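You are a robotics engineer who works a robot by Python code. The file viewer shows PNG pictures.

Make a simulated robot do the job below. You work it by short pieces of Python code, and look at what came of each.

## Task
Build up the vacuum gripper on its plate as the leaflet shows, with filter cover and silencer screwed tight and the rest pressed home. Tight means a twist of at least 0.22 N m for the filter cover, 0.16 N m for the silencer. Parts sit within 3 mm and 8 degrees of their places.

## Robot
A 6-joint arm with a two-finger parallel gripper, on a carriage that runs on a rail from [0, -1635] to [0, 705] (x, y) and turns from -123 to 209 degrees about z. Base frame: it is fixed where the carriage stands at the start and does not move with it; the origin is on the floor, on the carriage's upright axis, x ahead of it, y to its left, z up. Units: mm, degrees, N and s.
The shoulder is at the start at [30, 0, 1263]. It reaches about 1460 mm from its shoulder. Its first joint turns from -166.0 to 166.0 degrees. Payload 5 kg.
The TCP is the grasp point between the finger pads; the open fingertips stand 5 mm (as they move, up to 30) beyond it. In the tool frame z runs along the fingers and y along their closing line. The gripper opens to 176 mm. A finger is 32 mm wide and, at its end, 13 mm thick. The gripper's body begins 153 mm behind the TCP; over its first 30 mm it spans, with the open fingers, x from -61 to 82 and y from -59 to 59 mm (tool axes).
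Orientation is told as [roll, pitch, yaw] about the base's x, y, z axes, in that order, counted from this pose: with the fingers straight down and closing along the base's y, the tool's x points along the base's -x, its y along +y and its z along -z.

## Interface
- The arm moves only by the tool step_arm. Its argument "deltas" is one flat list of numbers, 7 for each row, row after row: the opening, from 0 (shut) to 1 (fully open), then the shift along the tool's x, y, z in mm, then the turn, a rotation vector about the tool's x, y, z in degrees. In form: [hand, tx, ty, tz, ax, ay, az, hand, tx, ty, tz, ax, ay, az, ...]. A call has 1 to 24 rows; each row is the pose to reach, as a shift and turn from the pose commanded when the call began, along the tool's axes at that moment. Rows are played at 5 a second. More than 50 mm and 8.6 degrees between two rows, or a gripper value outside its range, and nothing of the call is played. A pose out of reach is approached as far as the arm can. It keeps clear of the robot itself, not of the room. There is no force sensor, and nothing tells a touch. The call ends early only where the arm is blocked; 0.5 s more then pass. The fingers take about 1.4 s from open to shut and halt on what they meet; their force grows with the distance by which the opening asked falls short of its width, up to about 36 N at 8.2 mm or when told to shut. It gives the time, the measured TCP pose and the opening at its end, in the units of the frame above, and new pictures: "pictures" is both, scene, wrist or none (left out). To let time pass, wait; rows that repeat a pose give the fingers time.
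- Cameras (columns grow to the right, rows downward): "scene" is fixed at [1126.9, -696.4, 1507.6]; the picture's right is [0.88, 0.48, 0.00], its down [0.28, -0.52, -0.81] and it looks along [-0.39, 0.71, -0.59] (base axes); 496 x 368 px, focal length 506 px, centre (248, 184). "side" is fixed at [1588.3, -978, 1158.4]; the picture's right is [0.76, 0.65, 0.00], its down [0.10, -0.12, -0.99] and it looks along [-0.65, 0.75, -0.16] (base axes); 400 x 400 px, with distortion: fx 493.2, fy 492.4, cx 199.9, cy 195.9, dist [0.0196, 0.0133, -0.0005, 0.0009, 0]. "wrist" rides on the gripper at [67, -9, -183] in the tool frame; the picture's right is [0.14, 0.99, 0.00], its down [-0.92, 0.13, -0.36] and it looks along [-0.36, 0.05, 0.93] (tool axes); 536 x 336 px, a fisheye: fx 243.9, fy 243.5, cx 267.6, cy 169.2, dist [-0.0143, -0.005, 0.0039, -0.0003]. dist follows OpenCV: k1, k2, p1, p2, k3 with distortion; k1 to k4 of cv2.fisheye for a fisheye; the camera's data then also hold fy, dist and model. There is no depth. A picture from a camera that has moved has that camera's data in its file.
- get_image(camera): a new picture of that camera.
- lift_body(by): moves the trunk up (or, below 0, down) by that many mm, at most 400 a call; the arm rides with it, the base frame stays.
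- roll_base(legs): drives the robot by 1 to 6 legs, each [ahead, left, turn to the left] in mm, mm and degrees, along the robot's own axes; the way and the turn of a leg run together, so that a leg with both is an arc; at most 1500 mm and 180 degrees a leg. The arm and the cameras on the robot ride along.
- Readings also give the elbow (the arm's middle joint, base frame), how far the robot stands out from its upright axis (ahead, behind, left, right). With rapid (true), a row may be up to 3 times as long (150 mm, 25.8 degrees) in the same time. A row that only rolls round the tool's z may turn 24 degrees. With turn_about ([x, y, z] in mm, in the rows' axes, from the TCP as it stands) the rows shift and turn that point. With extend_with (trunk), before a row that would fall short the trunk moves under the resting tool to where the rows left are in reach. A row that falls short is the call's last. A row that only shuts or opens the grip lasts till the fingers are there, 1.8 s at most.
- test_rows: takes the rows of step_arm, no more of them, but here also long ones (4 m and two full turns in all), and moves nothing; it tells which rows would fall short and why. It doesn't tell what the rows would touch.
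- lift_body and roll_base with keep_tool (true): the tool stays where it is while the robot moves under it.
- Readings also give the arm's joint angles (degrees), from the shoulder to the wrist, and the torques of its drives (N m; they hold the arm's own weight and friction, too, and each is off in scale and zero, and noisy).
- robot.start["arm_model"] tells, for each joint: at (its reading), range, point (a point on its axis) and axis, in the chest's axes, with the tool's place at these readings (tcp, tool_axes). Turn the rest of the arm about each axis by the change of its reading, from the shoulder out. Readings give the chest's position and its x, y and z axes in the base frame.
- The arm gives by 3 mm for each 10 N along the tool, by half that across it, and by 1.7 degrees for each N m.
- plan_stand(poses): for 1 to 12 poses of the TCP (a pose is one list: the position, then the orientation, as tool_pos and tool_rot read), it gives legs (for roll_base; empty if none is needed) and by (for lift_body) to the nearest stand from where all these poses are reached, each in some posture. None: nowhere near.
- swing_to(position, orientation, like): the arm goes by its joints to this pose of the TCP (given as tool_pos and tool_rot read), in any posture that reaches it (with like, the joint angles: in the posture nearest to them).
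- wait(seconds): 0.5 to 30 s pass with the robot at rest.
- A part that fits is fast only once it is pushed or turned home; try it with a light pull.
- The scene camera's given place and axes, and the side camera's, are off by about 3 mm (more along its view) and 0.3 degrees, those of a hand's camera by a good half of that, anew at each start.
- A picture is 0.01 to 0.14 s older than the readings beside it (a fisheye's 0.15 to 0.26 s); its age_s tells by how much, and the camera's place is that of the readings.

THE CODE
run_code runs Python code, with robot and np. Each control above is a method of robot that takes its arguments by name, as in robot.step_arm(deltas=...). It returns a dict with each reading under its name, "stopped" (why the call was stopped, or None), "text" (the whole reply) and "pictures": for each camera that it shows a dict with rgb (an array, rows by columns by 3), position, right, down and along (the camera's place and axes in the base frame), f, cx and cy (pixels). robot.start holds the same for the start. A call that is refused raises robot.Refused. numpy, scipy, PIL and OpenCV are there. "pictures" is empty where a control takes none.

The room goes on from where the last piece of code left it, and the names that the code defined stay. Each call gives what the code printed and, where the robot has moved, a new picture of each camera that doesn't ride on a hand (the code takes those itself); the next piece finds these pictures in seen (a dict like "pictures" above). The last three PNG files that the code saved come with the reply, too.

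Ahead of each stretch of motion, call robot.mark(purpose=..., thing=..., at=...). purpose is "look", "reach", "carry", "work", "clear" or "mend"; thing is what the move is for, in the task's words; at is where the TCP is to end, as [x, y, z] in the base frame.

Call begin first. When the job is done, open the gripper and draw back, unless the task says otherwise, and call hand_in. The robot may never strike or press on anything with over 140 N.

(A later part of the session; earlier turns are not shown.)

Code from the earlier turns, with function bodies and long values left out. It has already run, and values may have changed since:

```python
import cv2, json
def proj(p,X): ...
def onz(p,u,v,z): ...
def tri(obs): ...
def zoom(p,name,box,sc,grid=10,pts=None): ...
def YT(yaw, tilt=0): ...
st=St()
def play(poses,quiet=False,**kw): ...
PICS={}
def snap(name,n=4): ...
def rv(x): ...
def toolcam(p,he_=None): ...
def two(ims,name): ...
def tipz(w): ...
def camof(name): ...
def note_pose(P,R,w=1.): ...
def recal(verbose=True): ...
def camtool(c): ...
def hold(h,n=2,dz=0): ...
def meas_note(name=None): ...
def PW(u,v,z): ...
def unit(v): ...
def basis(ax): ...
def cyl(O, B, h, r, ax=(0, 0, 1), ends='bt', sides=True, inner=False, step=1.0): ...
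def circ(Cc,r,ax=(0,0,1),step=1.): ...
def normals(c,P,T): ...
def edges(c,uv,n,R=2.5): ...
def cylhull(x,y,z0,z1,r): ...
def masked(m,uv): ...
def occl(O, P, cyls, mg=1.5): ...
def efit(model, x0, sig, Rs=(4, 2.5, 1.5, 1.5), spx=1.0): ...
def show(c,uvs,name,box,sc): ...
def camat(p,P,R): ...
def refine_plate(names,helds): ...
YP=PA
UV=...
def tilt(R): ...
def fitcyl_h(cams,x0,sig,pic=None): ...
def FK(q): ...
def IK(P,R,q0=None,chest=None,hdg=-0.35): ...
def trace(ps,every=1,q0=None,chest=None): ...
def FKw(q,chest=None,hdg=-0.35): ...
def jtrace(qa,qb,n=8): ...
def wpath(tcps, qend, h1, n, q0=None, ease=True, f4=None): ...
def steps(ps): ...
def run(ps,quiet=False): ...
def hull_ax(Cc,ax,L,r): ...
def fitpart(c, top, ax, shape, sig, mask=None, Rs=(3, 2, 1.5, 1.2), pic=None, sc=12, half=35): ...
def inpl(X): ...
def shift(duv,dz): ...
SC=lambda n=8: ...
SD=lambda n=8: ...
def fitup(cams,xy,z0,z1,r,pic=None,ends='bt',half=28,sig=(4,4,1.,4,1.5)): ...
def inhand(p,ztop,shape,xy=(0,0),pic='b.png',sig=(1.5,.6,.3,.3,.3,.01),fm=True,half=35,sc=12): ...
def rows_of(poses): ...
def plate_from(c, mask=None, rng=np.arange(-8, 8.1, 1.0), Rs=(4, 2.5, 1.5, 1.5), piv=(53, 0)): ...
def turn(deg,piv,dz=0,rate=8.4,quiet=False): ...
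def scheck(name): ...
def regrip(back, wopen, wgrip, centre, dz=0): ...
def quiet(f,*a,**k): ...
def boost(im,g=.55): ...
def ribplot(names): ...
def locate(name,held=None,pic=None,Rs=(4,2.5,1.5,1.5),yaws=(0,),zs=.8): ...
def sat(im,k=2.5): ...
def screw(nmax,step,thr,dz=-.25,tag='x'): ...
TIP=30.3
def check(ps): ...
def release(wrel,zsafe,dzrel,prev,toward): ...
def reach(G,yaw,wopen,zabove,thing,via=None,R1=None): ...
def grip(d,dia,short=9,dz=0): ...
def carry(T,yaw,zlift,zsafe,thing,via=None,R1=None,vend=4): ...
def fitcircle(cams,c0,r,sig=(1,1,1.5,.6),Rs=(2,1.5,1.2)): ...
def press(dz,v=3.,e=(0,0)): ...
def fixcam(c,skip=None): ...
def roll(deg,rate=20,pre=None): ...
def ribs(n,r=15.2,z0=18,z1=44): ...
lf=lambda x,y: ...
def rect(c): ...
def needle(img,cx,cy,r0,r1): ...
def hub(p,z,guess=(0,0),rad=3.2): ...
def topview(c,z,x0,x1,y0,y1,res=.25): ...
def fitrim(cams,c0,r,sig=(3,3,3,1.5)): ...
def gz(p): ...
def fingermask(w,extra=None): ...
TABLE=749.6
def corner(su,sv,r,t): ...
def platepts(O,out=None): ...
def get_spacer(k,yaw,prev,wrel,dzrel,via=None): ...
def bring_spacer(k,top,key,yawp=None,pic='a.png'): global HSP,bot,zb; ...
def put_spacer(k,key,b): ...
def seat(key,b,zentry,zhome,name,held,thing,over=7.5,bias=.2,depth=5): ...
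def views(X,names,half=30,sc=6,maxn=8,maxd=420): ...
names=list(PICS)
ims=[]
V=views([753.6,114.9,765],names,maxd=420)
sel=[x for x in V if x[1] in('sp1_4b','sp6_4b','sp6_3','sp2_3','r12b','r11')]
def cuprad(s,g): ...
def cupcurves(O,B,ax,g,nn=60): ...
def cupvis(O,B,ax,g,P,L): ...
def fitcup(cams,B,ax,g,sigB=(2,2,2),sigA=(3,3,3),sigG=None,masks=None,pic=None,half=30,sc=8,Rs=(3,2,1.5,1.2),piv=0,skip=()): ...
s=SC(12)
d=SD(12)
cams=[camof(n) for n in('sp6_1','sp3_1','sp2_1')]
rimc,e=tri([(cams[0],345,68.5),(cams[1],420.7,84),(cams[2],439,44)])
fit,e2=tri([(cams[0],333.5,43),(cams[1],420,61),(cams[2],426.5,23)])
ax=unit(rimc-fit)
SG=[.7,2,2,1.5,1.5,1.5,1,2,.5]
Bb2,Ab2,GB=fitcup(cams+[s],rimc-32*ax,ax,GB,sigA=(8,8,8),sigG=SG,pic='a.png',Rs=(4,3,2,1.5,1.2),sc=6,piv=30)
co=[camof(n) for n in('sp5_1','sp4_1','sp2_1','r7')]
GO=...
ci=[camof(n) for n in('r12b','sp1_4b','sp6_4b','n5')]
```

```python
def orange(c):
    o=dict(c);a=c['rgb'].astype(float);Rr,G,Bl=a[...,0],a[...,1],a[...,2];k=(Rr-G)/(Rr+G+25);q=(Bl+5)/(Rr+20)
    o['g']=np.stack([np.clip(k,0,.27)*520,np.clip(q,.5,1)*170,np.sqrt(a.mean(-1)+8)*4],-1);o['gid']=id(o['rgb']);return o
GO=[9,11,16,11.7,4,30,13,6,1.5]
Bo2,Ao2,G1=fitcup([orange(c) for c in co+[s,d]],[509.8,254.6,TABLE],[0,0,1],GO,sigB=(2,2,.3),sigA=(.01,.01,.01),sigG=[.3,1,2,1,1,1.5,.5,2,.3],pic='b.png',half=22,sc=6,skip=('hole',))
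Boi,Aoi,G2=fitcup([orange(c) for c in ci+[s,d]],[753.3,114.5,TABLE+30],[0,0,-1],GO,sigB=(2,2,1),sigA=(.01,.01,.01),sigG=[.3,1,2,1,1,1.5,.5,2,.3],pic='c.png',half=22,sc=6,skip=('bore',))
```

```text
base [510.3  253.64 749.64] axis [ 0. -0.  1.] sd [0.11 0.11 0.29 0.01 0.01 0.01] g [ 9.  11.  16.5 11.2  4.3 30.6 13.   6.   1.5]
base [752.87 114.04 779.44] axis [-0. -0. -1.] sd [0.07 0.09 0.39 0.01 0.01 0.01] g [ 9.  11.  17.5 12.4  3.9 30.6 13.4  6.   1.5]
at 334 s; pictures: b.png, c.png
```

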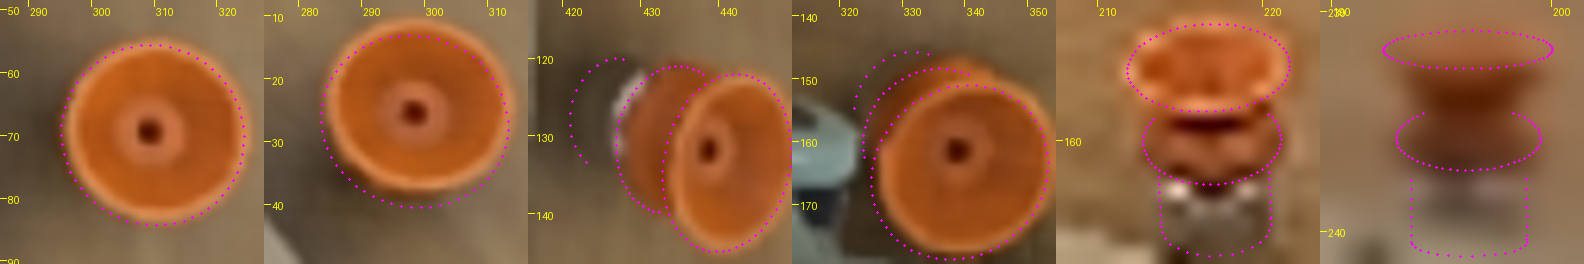

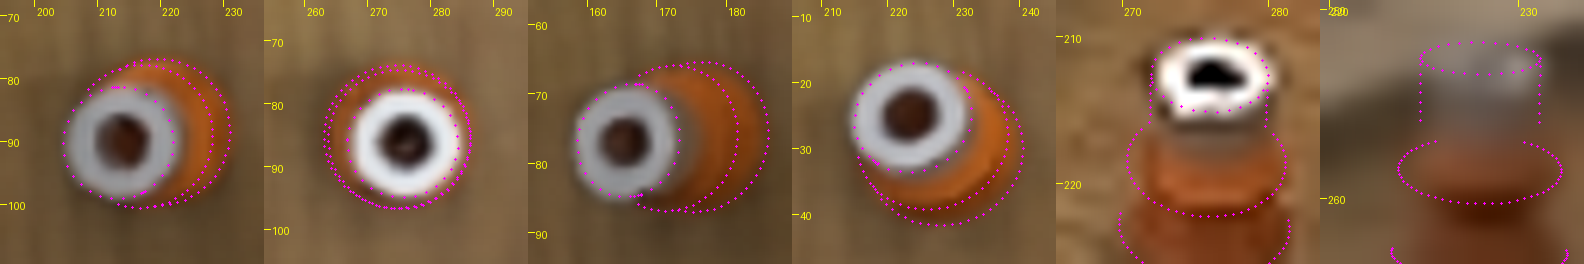

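```python
GO=np.array([9,11,16.5,11.3,4,30,12.7,6,1.5]);GB=np.array([9,11,17.7,18.1,4,31.5,19.9,7,1.5])
def padmask(p):
    tc=toolcam(p);m=np.zeros((336,536),np.uint8);w=p['w']
    for sy in(1,-1): cv2.fillConvexPoly(m,cv2.convexHull(np.round(proj(tc,np.array([(a*16.5,sy*y,z) for a in(1,-1) for y in(w/2-1,w/2+16) for z in(-60,tipz(w)+.5)]))).astype(np.int32)),1)
    return m
def cuphand(p,B,ax,g,sigB=(2.5,2.5,.4),sigA=(.3,.3,.01),pic='b.png',skip=(),org=None,Rs=(3,2,1.5,1.2),piv=None):
    tc=toolcam(p);org=g[6]<15 if org is None else org
    B,ax,_=fitcup([orange(tc) if org else tc],B,ax,g,sigB,sigA,masks=[padmask(p)],pic=pic,half=36,sc=10,piv=g[5] if piv is None else piv,skip=skip,Rs=Rs);return B,ax
G=[510,254.4,765+TIP]
release(26,897,5.5,'spacer',G)
p=snap('o2_0',4);locate('o2_0');note_pose(*p['loc'],2);recal(False)
reach(G,-14,41,842,'orange cup')
p=snap('o2_1',8);meas_note('o2_1');recal(False)
Bh,Ah=cuphand(p,[0,0,gz(p)-TABLE],[0,0,-1],GO,skip=('hole',))
zoom(p,'a.png',(190,90,350,230),6)
```

```text
t 335.4 pos [803.  102.  896.9] d [-0.6 -0.3 -0.1] drot [-0.22 -0.05  0.05] w 25.9 stop None 
  q [22.9, 41.0, 0.0, 90.7, -0.3, 48.4, -8.9] tq [-1.2, -61.65, 1.1, -16.44, -0.61, 0.08, 0.35] chest 1047.8
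o2_0 fix [ 0.3  -0.   -0.84  0.02  0.03 -0.02] sd [0.2  0.21 0.42] tool in plate axes [-117.64  -60.23  896.49] rms 0.25 n 464
t 338.8 pos [510.  254.9 796.2] d [-0.   0.5  0.9] drot [ 0.07  0.29 -0.2 ] w 39.8 stop None 
  q [20.2, 31.1, 0.0, 137.3, -0.2, 11.9, -6.2] tq [-0.74, -42.88, 1.05, -4.68, -0.36, 0.42, 0.32] chest 1047.8
base [-0.54  0.23 46.16] axis [ 0.001  0.    -1.   ] sd [0.23 0.17 0.39 0.3  0.29 0.01] g
at 339 s; pictures: scene, side, b.png, a.png
```

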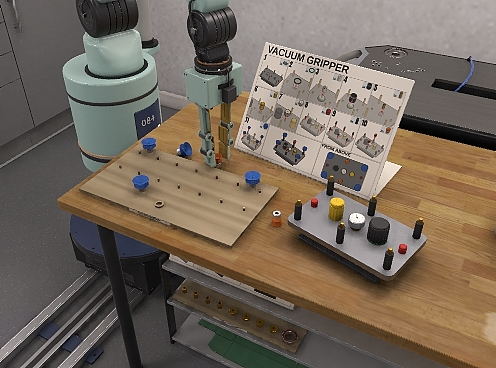

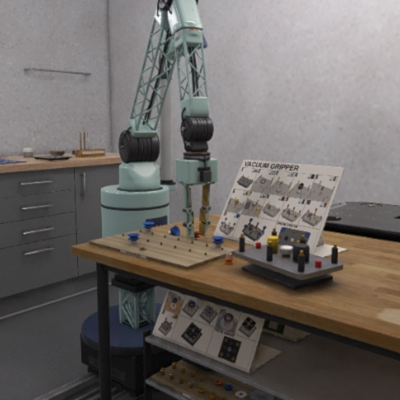

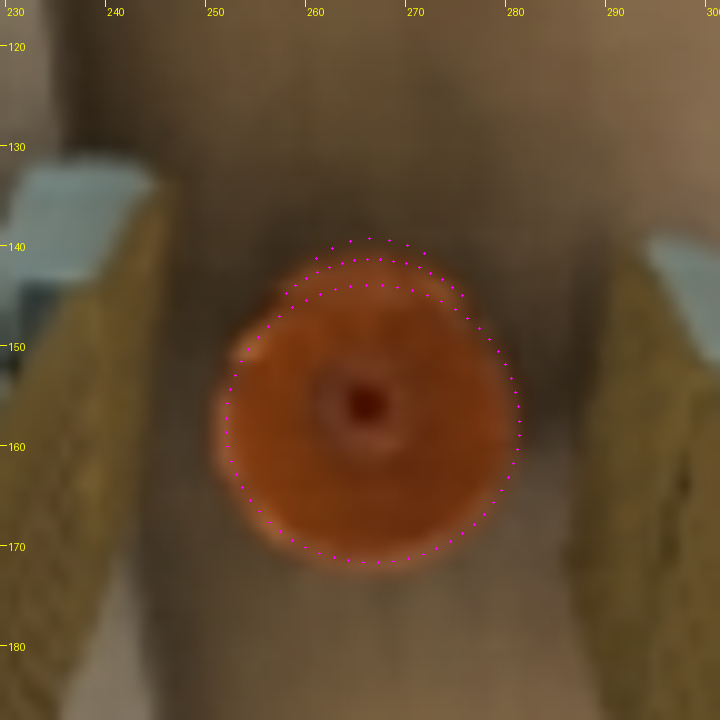

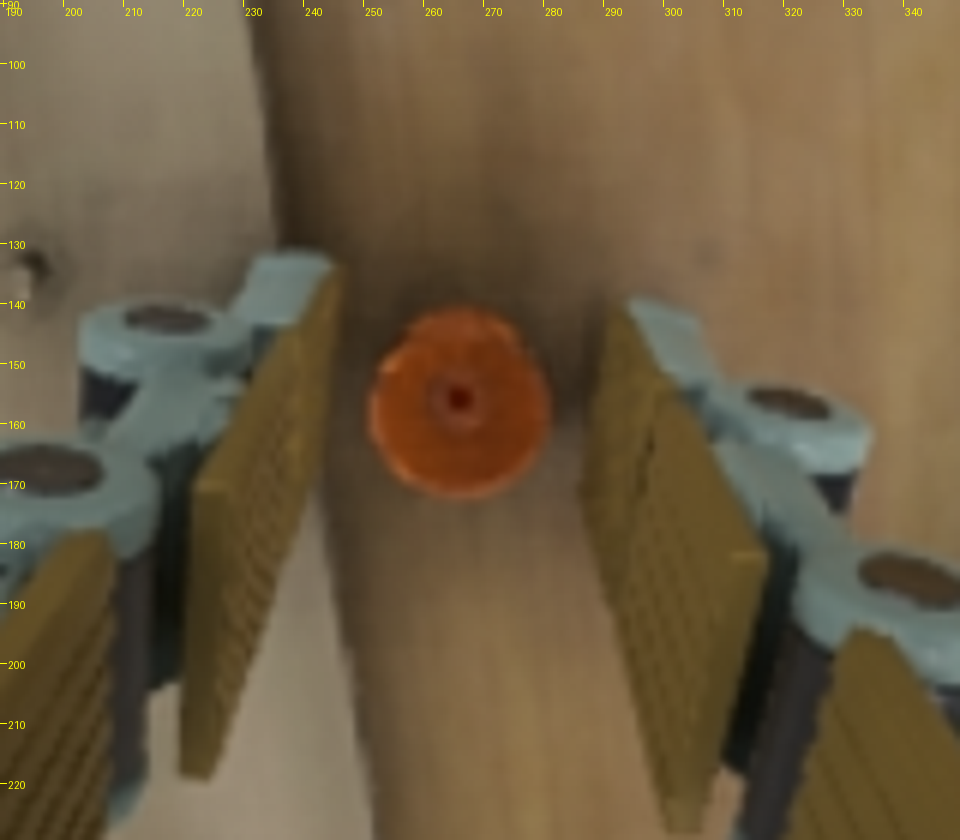

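```python
def blob(p,uv,R=4.5,ch=0):
    a=p['rgb'][...,ch].astype(float);u,v=uv
    for _ in range(6):
        vv,uu=np.mgrid[:a.shape[0],:a.shape[1]];d=np.hypot(uu-u,vv-v);ring=a[(d>R-1)&(d<R+.5)];w=np.clip(np.percentile(ring,20)-4-a,0,None)*(d<R);u,v=(w*uu).sum()/w.sum(),(w*vv).sum()/w.sum()
    return np.array([u,v])
def holepos(p,zh,ch=0,guess=(0,0)):
    tc=toolcam(p);uv=blob(p,proj(tc,[*guess,zh]),ch=ch);return onz(tc,*uv,zh)
GO[6]=13;GO[7]=6.7
print('hole before',holepos(p,gz(p)-TABLE-23.3))
grip([0,0],26,9)
p=snap('o2_2',8);zb=gz(p)-TABLE;print('hole after',holepos(p,zb-23.3),zb)
Bh,Ah=cuphand(p,[-.6,0,zb],[0,0,-1],GO,sigB=(2,.5,.3),sigA=(.3,3,.01),skip=('fit',))
zoom(p,'a.png',(230,120,302,192),10)
```

```text
hole before [-0.84197218 -0.43928994 22.98390199]
t 340.1 pos [510.1 254.6 796.4] d [ 0.2 -0.1  0.8] drot [0.06 0.25 0.43] w 25.0 stop None 
  q [20.2, 31.1, 0.0, 137.2, -0.2, 11.9, -6.7] tq [-1.63, -41.69, 2.68, -6.75, -0.4, 0.22, 0.41] chest 1047.8
hole after [ 0.83067715  3.95342979 23.14670238] 46.44670237821424
base [ 0.88  0.   46.45] axis [ 0.016  0.    -1.   ] sd [0.25 0.25 0.3  0.3  2.96 0.01] g
at 340 s; pictures: scene, side, b.png, a.png
```

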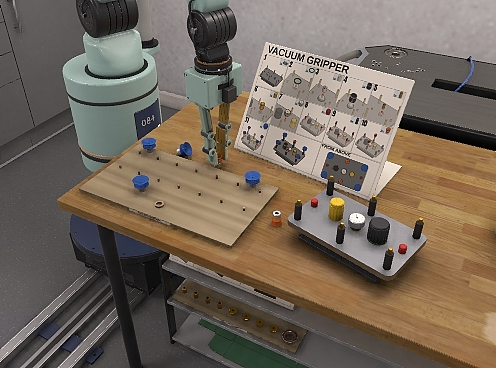

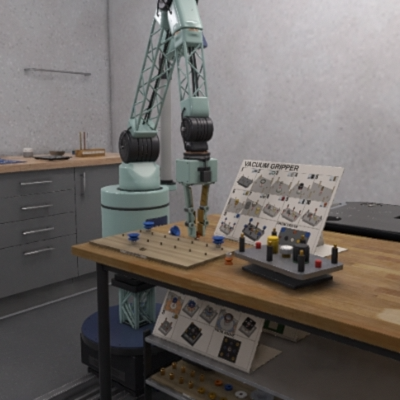

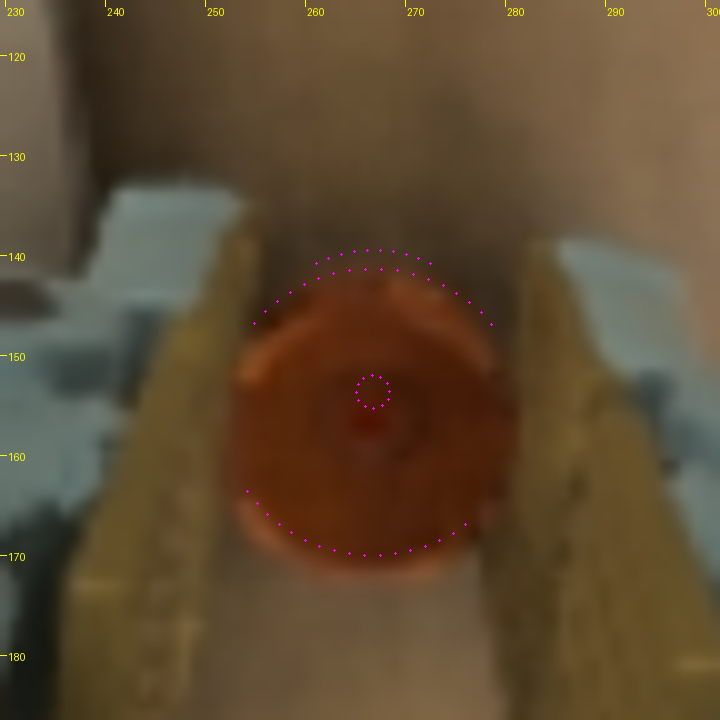

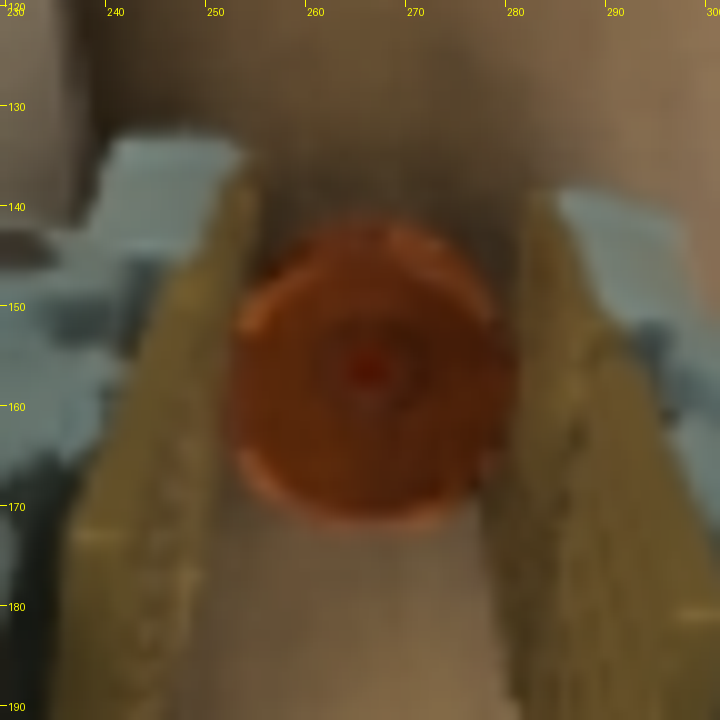

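```python
h2=holepos(p,zb-23.3,ch=1,guess=(-.8,0));print(h2, holepos(PICS['o2_1'],zb-23.3,ch=1,guess=(-.8,0)))
bot=np.array([-1.0,-.1,zb])
T=PW(*UV['MF'],853)-YT(YP)@bot;d=unit(np.r_[T[:2]-st.p[:2],0])
carry(T,YP,850,918,'orange cup',via=[(np.r_[st.p[:2],912]+d*130,None,None)])
p=snap('o2_3',10);HC=cylhull(bot[0],0,zb-31,zb+.5,14)
P,R=locate('o2_3',HC,'a.png')
print(holepos(p,zb-23.3,ch=1,guess=(-.8,0)))
Bh,Ah=cuphand(p,bot,[0,0,-1],GO,sigB=(1,.5,.3),sigA=(.3,3,.01),org=False)
print(inpl(P+R@bot),inpl(P+R@Bh))
s=SC(12);d=SD(12);X=PW(*UV['MF'],853)
two([zoom(c,None,(int(proj(c,X)[0])-16,int(proj(c,X)[1])-20,int(proj(c,X)[0])+16,int(proj(c,X)[1])+16),16,pts=[proj(c,P+R@bot),proj(c,PW(*UV['MF'],848.3))]) for c in(s,d)],'c.png')
```

```text
[-1.51562856  0.0172397  23.14670238] [-0.8686518  -0.3281313  23.14670238]
t 344.1 pos [945.7 190.4 899.2] d [ 0.1  0.8 -0.2] drot [-0.15 -0.17  0.05] w 25.0 stop None 
  q [14.6, 49.2, 0.0, 72.1, -0.1, 58.5, -0.7] tq [-0.89, -69.15, 1.76, -19.24, -0.41, 0.23, 0.52] chest 1047.8
o2_3 fix [ 0.52  0.41  0.35  0.03  0.01 -0.01] sd [0.21 0.19 0.31] tool in plate axes [ -0.97  61.24 900.14] rms 0.22 n 556
[-1.3565405  -0.03062857 23.14670238]
base [-0.6   0.13 46.46] axis [-0.021  0.    -1.   ] sd [0.19 0.18 0.29 0.29 0.76 0.01] g 
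[  0.1   61.03 853.69] [ -0.3   61.26 853.68]
at 344 s; pictures: scene, side, a.png, b.png, c.png
```

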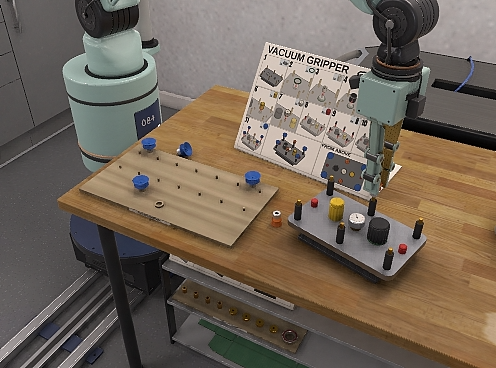

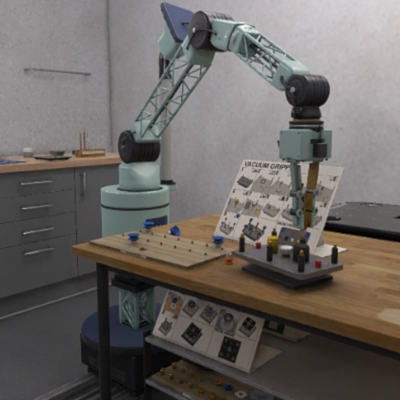

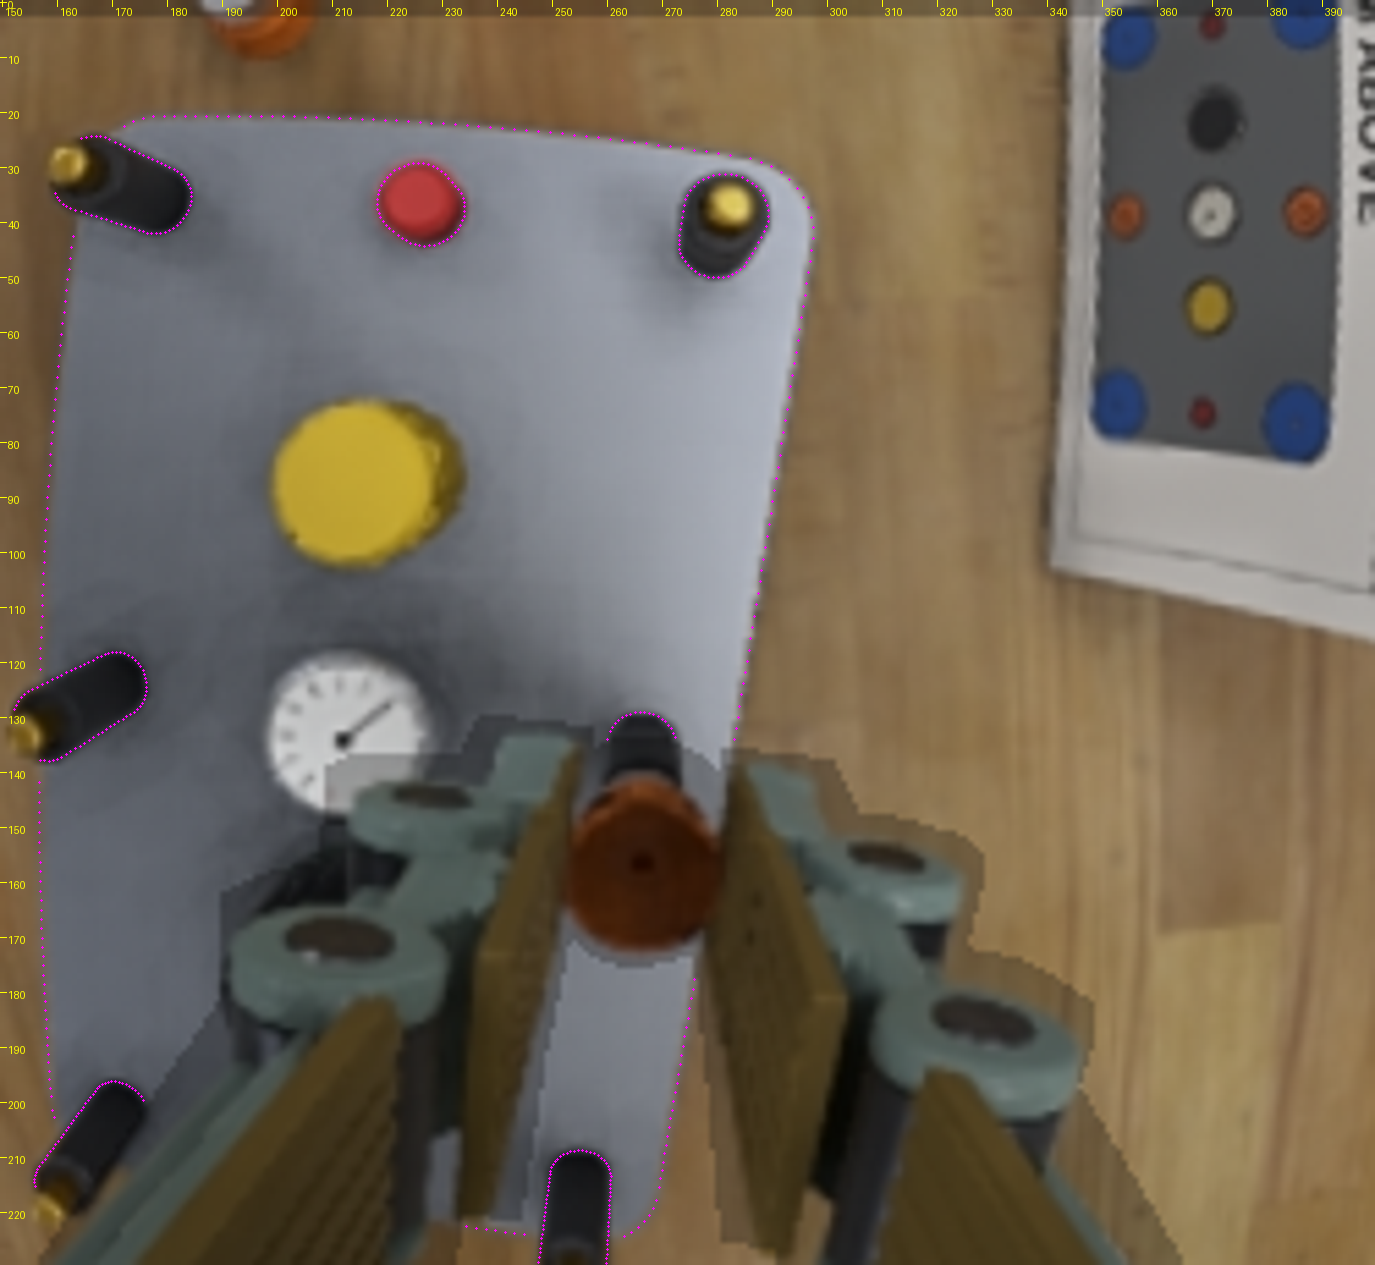

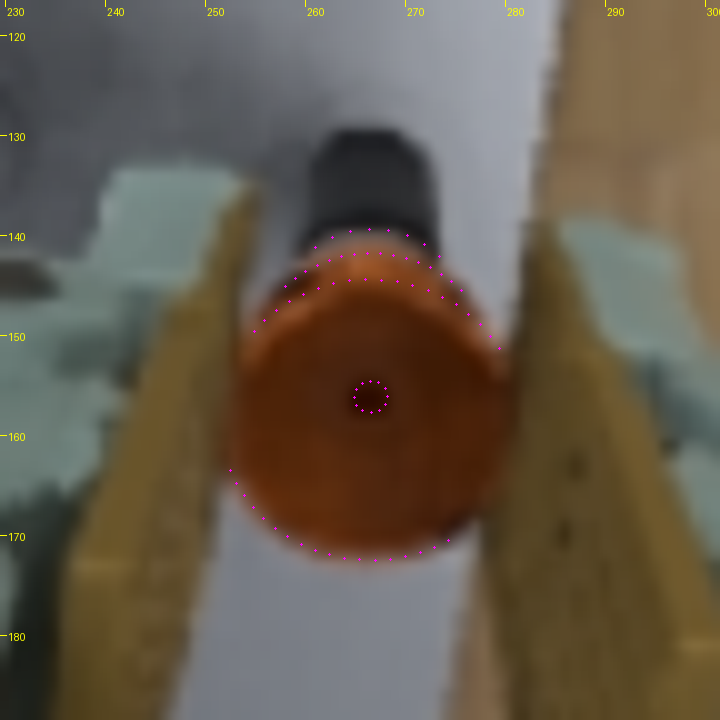

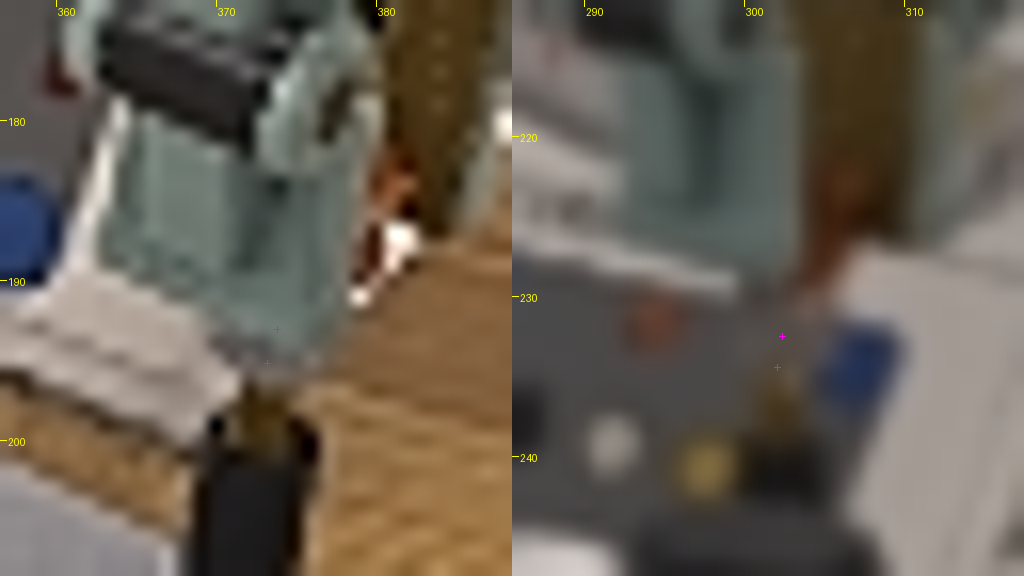

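```python
bot=np.array([-.8,.1,zb]);b=inpl(P+R@bot)
ok=seat('MF',b,848.3,838.8,'o2_4',HC,'orange cup',over=7.5,bias=.2,depth=4.5);print(ok)
p=PICS[list(PICS)[-1]]
print(holepos(p,zb-23.3,ch=1,guess=(-.8,0)))
Bh,Ah=cuphand(p,bot,[0,0,-1],GO,sigB=(1,.5,1.5),sigA=(.3,3,.01),org=False)
s=SC(12);d=SD(12);X=PW(*UV['MF'],845)
two([zoom(c,None,(int(proj(c,X)[0])-16,int(proj(c,X)[1])-20,int(proj(c,X)[0])+16,int(proj(c,X)[1])+16),16,pts=[proj(c,PW(*UV['MF'],839))]) for c in(s,d)],'c.png')
```

```text
t 345.3 pos [945.2 188.3 891.3] d [-0.5 -0.4  1.7] drot [-0.02 -0.1   0.05] w 25.0 stop None 
  q [14.6, 49.6, 0.0, 72.4, -0.1, 57.9, -0.8] tq [0.51, -69.64, 1.76, -17.86, -0.74, 0.15, 0.44] chest 1047.8
o2_4a fix [ 0.53  1.23  0.51  0.02  0.04 -0.02] sd [0.2  0.18 0.3 ] tool in plate axes [ -0.92  60.38 892.  ] rms 0.22 n 551
  part at [ -0.09  60.46 845.55] aim 843.8
t 346.5 pos [945.7 189.1 886.4] d [0.  0.4 9.3] drot [-0.17 -0.27  0.05] w 25.0 stop None 
  q [14.6, 49.8, 0.0, 72.6, -0.1, 57.2, -0.8] tq [-0.87, -52.72, 0.92, -12.47, -0.48, -0.62, 0.48] chest 1047.8
o2_4b fix [ 0.1   0.34 -0.6   0.04  0.07  0.04] sd [0.19 0.17 0.3 ] tool in plate axes [ -0.75  60.46 885.56] rms 0.22 n 556
  part at [  0.26  60.48 839.12] home 838.8
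True
[-1.17928438  0.02022804 23.14670238]
base [-0.54  0.18 46.56] axis [-0.023 -0.    -1.   ] sd [0.43 0.2  1.09 0.29 0.76 0.01] g
at 347 s; pictures: scene, side, b.png, c.png
```

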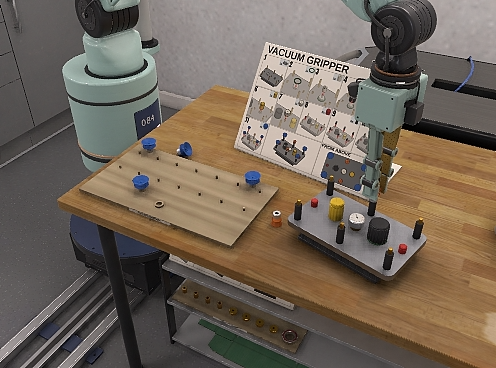

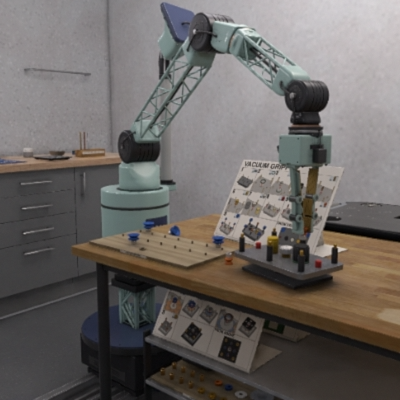

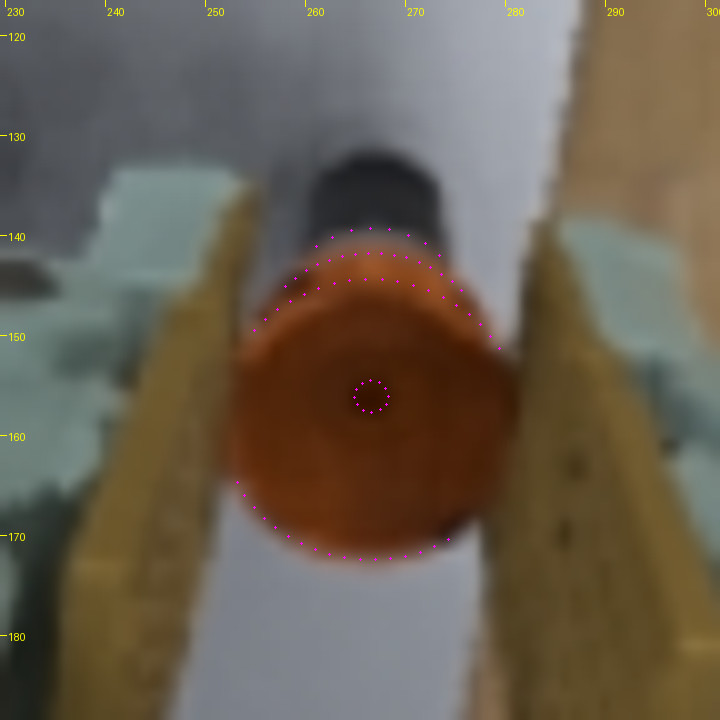

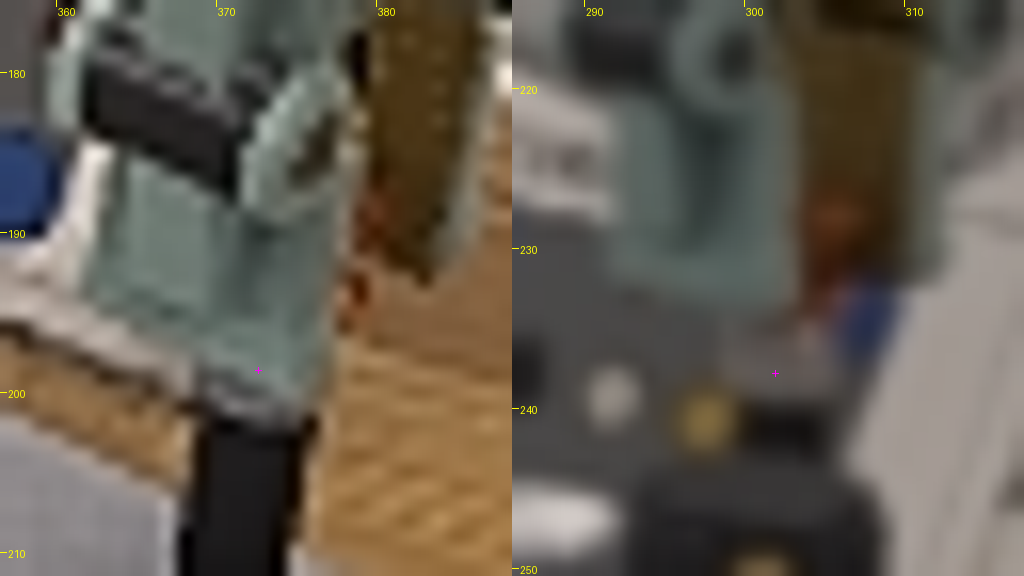

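```python
robot.mark(purpose='work',thing='orange cup',at=[float(a) for a in st.p+[0,0,15]])
p0=st.p.copy();R=st.R
play([(p0+[0,0,4],R,st.h),(p0+[0,0,8],R,24/176),(p0+[0,0,10],R,24/176),(p0+[0,0,12.5],R,24/176),(p0+[0,0,15],R,24/176)])
p=snap('o2_5',8);P,R=locate('o2_5',HC)
Bh,Ah=cuphand(p,bot+[0,0,3],[0,0,-1],GO,sigB=(1,.5,4),sigA=(.3,1,.01),org=False);print(inpl(P+R@Bh),inpl(P+R@bot))
```

```text
t 348.2 pos [945.9 190.  893.8] d [0.2 1.3 1.7] drot [ 0.29 -0.07  0.05] w 25.6 stop None 
  q [14.7, 49.6, 0.0, 72.0, 0.3, 58.4, -1.1] tq [-1.22, -69.56, 1.12, -18.84, -0.58, 0.11, 0.24] chest 1047.9
o2_5 fix [ 0.26 -0.02  0.15 -0.01  0.06  0.06] sd [0.2  0.18 0.29] tool in plate axes [ -0.54  60.17 893.73] rms 0.21 n 556
base [-0.64  0.09 49.42] axis [ 0.009 -0.    -1.   ] sd [0.57 0.23 1.63 0.29 0.66 0.01] g 
[  0.06  60.46 844.31] [  0.22  60.47 847.28]
at 348 s; pictures: scene, side, b.png
```

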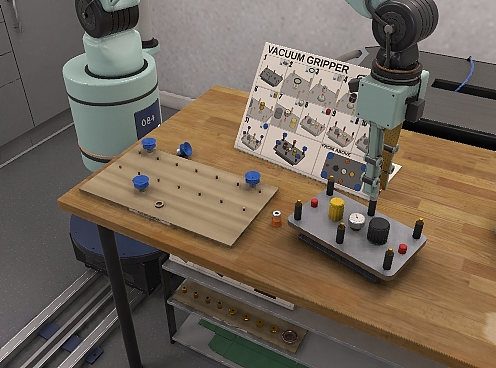

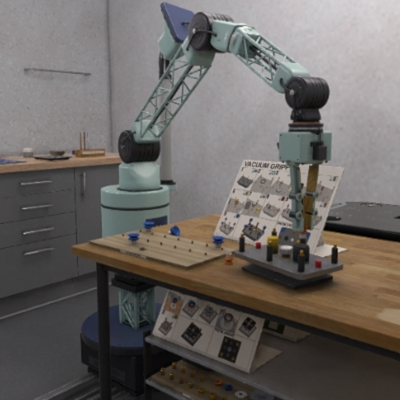

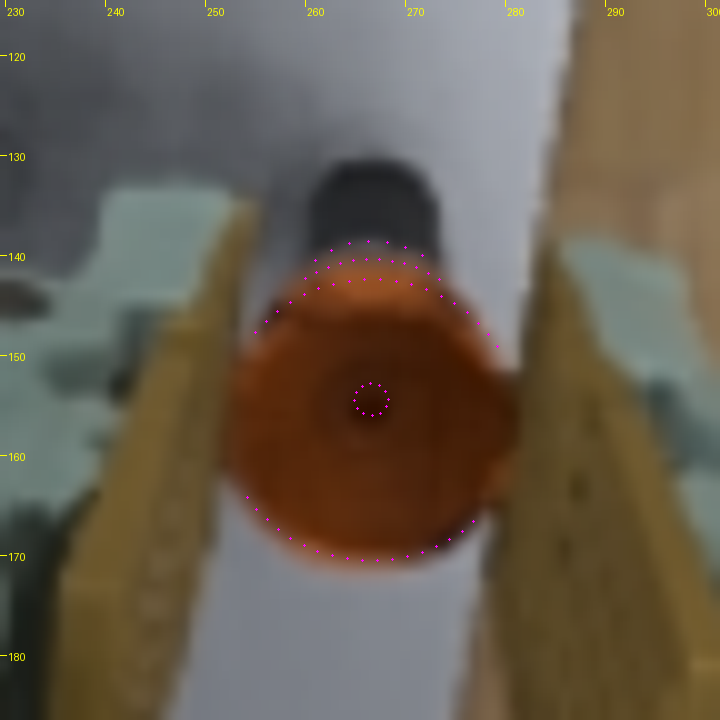

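```python
s2=SC(16);d2=SD(16);X=PW(*UV['MF'],845)
two([zoom(c,None,(int(proj(c,X)[0])-12,int(proj(c,X)[1])-14,int(proj(c,X)[0])+12,int(proj(c,X)[1])+12),16,pts=[proj(c,PW(*UV['MF'],839))]) for c in(s,s2,d,d2)],'c.png')
two([zoom(PICS[n],None,(246,124,288,178),10) for n in('o2_3','o2_4a','o2_4b','o2_5')],'a.png')
for n in('o2_3','o2_4a','o2_4b','o2_5'):
    a=PICS[n]['rgb'].astype(float)[:,264:269].mean(1);print(n,PICS[n]['loc'][0].round(1),np.round(a[134:147,0]).astype(int),np.round(a[168:176,2]).astype(int))
```

```text
o2_3 [945.9 190.5 900.1] [ 40  41  42  38  30  34  92 127 142 147 140 115  92] [ 14  13  12  24  60 110 131 137]
o2_4a [945.7 189.7 892. ] [ 36  39  40  41  40  46  90 120 133 133 131 112  92] [ 14  14  12  25  64 115 137 143]
o2_4b [945.9 189.7 885.6] [ 32  36  38  39  40  50  92 120 136 142 138 120  99] [ 14  14  13  23  59 113 138 146]
o2_5 [946.  189.4 893.7] [ 38  39  40  39  47  75  97 124 144 147 138 113  88] [ 11  11  38  82 124 139 141 140]
at 348 s; pictures: c.png, a.png
```

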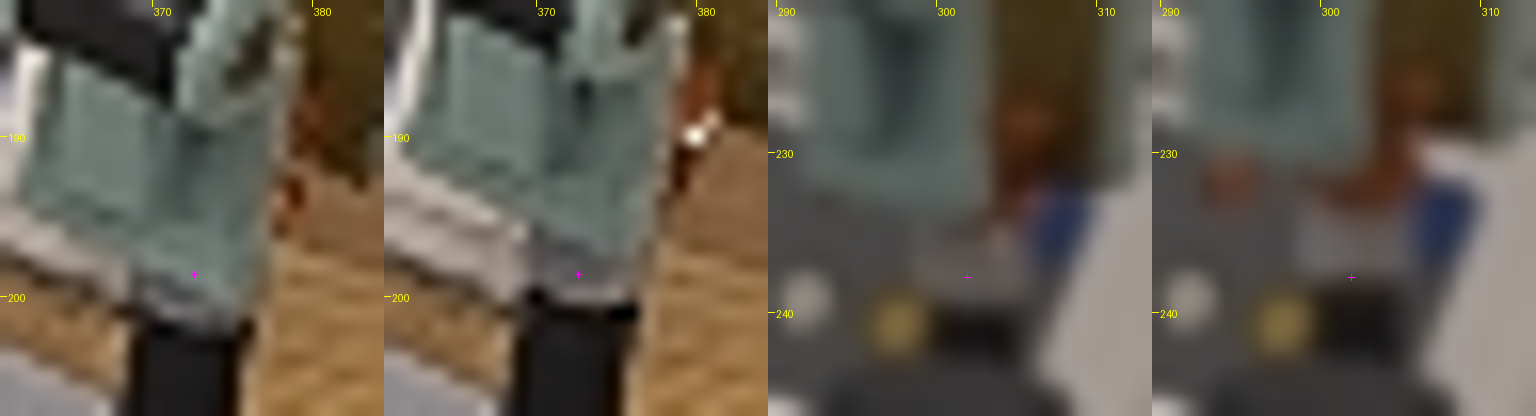

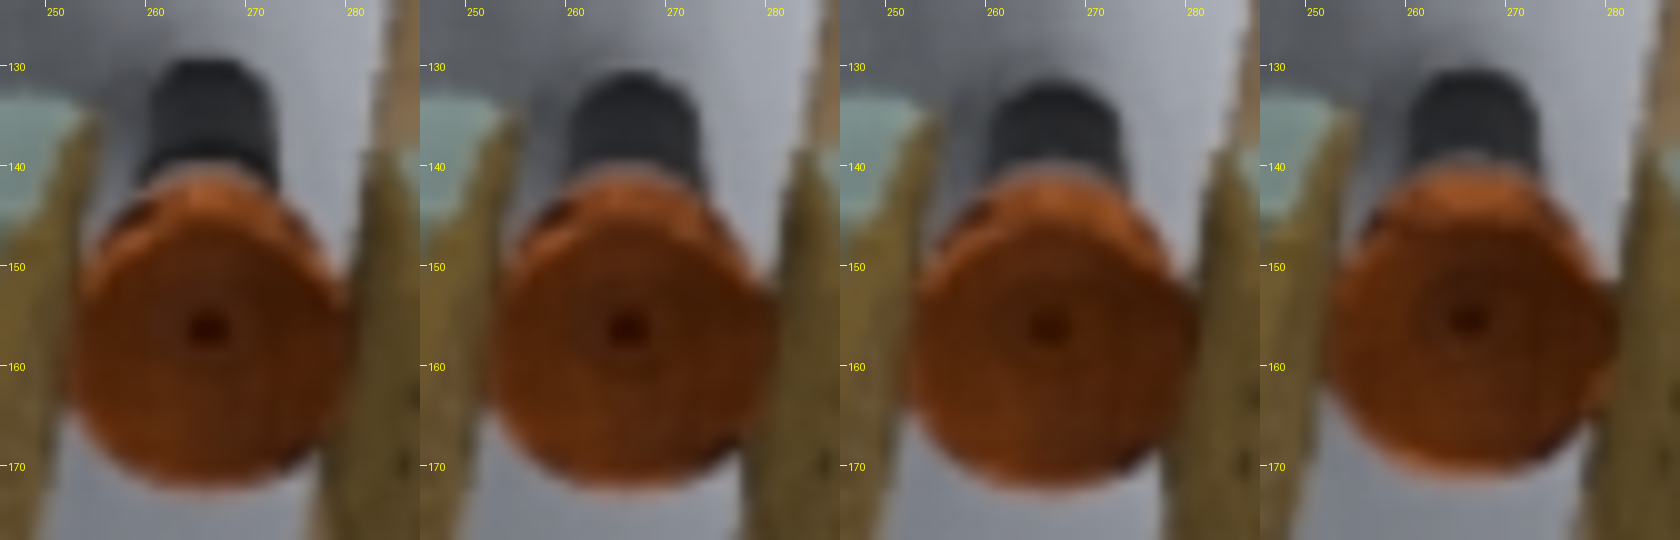

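```python
def force(r,r0):
    q=np.array(r['joint angles'],float);J=[]
    for j in(1,3):
        dq=np.zeros(7);dq[j]=.01;J.append((FKw(q+dq)[0][2]-FKw(q)[0][2])/np.radians(.01)/1000)
    dt=(np.array(r['joint torques'])-np.array(r0))[[1,3]];return (-dt/np.array(J)).round(1)
tq0=np.array([0,-69.4,0,-18.7,0,0,0]);p0=st.p.copy();R=st.R
robot.mark(purpose='mend',thing='orange cup',at=[float(a) for a in p0-[0,0,5]])
r=play([(p0,R,0)],quiet=True);print('w',r['grip_width'],r['tool_pos'],force(r,tq0))
for dz in(2.5,4.5,6.5,8.5,10.5,12.5,14.5):
    r=play([(p0-[0,0,dz],R,0)],quiet=True);p=snap('t%g'%dz,4)
    a=p['rgb'].astype(float)[168:176,264:269,2].mean(1);k=np.interp(75,np.maximum.accumulate(a),np.arange(168,176))
    P,_=locate('t%g'%dz,HC)
    print('   ',dz,'cmd',st.p[2].round(1),'z',r['tool_pos'][2],'F',force(r,tq0),'rim edge',k.round(2),'w',r['grip_width'])
```

```text
w 25.6 [945.9, 190.0, 893.4] [-0.3  0.8]
t2.5 fix [0.75 1.42 0.25 0.01 0.06 0.06] sd [0.2  0.18 0.29] tool in plate axes [ -0.61  60.15 891.12] rms 0.21 n 551
    2.5 cmd 889.6 z 890.1 F [-0.1  0.9] rim edge 170.79 w 25.6
t4.5 fix [-0.46  0.94 -0.12  0.03  0.05 -0.01] sd [0.19 0.18 0.29] tool in plate axes [ -0.68  60.08 889.56] rms 0.22 n 553
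    4.5 cmd 887.6 z 889.5 F [2.8 3.9] rim edge 170.78 w 25.6
t6.5 fix [-0.2   0.88 -0.66  0.04  0.04 -0.02] sd [0.19 0.17 0.29] tool in plate axes [ -0.43  60.04 889.03] rms 0.21 n 549
    6.5 cmd 885.6 z 889.5 F [6.2 6.3] rim edge 170.92 w 25.6
t8.5 fix [-0.22  0.88 -0.64  0.04  0.05 -0.02] sd [0.19 0.18 0.29] tool in plate axes [ -0.42  60.04 889.01] rms 0.22 n 550
    8.5 cmd 883.6 z 889.5 F [11.6 10.3] rim edge 170.96 w 25.6
t10.5 fix [-0.36  0.93 -0.61  0.05  0.06 -0.01] sd [0.19 0.17 0.29] tool in plate axes [ -0.44  60.04 889.02] rms 0.22 n 553
    10.5 cmd 881.6 z 889.5 F [14.  13.5] rim edge 170.86 w 25.6
t12.5 fix [ 0.24  0.33 -0.38  0.02  0.07  0.02] sd [0.19 0.17 0.28] tool in plate axes [ -0.43  60.03 888.89] rms 0.22 n 556
    12.5 cmd 879.6 z 889.4 F [17.  18.2] rim edge 170.75 w 25.6
t14.5 fix [-0.22  0.52  0.67  0.01  0.1  -0.02] sd [0.19 0.17 0.29] tool in plate axes [ -0.33  60.08 888.56] rms 0.22 n 557
    14.5 cmd 877.6 z 887.4 F [21.4 19.1] rim edge 170.78 w 25.6
at 352 s; pictures: scene, side
```

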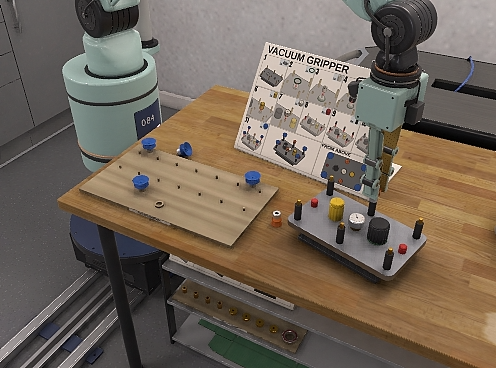

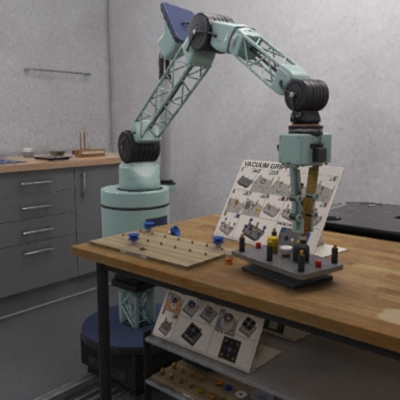

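```python
def probe(z,tag):
    r=play([(np.r_[p0[:2],z],R,st.h)],quiet=True);p=snap(tag,4)
    a=p['rgb'].astype(float)[168:176,264:269,2].mean(1);k=np.interp(75,np.maximum.accumulate(a),np.arange(168,176))
    import io,contextlib
    with contextlib.redirect_stdout(io.StringIO()): P,_=locate(tag,HC,zs=1.5)
    F=force(r,tq0);print('cmd',st.p[2].round(1),'z',r['tool_pos'][2],'loc',P[2].round(2),'F',F,'rim edge',k.round(2),'w',r['grip_width']);return P[2],F.mean()
robot.mark(purpose='work',thing='orange cup',at=[float(a) for a in np.r_[p0[:2],890]])
for z in(887.5,890.5,892.5):
    zz,F=probe(z,'u%g'%z)
    if zz>890.6 or F<-4.5: break
```

```text
cmd 887.5 z 887.5 loc 887.64 F [1.8 4.2] rim edge 171.2 w 25.6
cmd 890.5 z 890.5 loc 888.72 F [-0.8 -0.5] rim edge 171.13 w 25.6
cmd 892.5 z 893.2 loc 890.74 F [-0.   1.3] rim edge 171.16 w 25.6
at 353 s; pictures: scene, side
```

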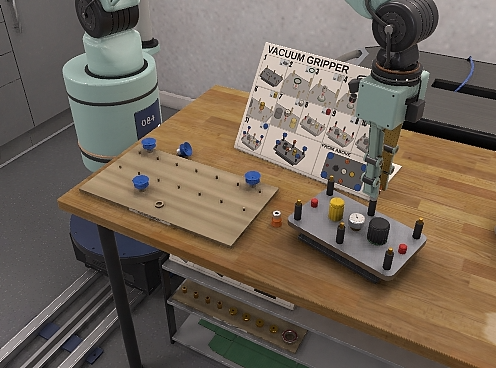

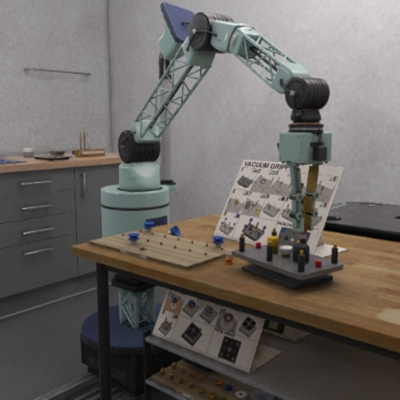

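```python
print([round(tipz(w),2) for w in(0,10,26,40,60)])
xy=p0[:2]+(R@np.array([-.8,0,0]))[:2]
robot.mark(purpose='mend',thing='orange cup',at=[*map(float,xy),899.])
A=lambda z,h,q=p0[:2]:(np.r_[q,z],R,h/176)
ps=[A(889,0),A(887,0),A(887,34),A(888,34),A(897,34),A(905,34,xy),A(905.5,20,xy),A(905.5,0,xy),A(903,0,xy),A(900.5,0,xy),A(898,0,xy),A(898,0,xy)]
r=play(ps);print(force(r,tq0))
def step(z,tag=None):
    r=play([A(z,0,xy),A(z,0,xy)],quiet=True);F=force(r,tq0);print('cmd',z,'pos',r['tool_pos'],'F',F,r['stopped']);return r['tool_pos'][2],F.mean()
z0=None
for z in(892,887,883,879,875):
    zz,F=step(z)
    if st.last['stopped']: break
p=snap('o2_6',6);locate('o2_6',HC,'a.png',zs=2)
```

```text
[np.float64(28.08), np.float64(28.92), np.float64(29.77), np.float64(30.0), np.float64(29.52)]
t 356.7 pos [947.3 188.7 898.5] d [0.9 0.2 0.5] drot [ 0.29 -0.07  0.15] w 0.0 stop None 
  q [14.7, 49.5, 0.0, 71.6, 0.2, 59.0, -1.1] tq [-2.11, -67.71, 1.45, -18.78, -0.47, 0.16, 0.25] chest 1047.5
[ 1.8 -0.2]
cmd 892 pos [947.2, 188.7, 898.3] F [11.1 12.6] None
cmd 887 pos [947.2, 188.7, 898.2] F [20.6 19.4] None
cmd 883 pos [947.4, 188.7, 898.1] F [28.3 24.4] None
cmd 879 pos [947.3, 188.8, 898.1] F [36.4 35.5] None
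cmd 875 pos [947.2, 188.8, 898.0] F [44.1 42. ] None
o2_6 fix [ 0.27  0.55 -0.93  0.03  0.08 -0.07] sd [0.22 0.2  0.38] tool in plate axes [  0.57  60.02 897.01] rms 0.21 n 511
at 359 s; pictures: scene, side, a.png
```

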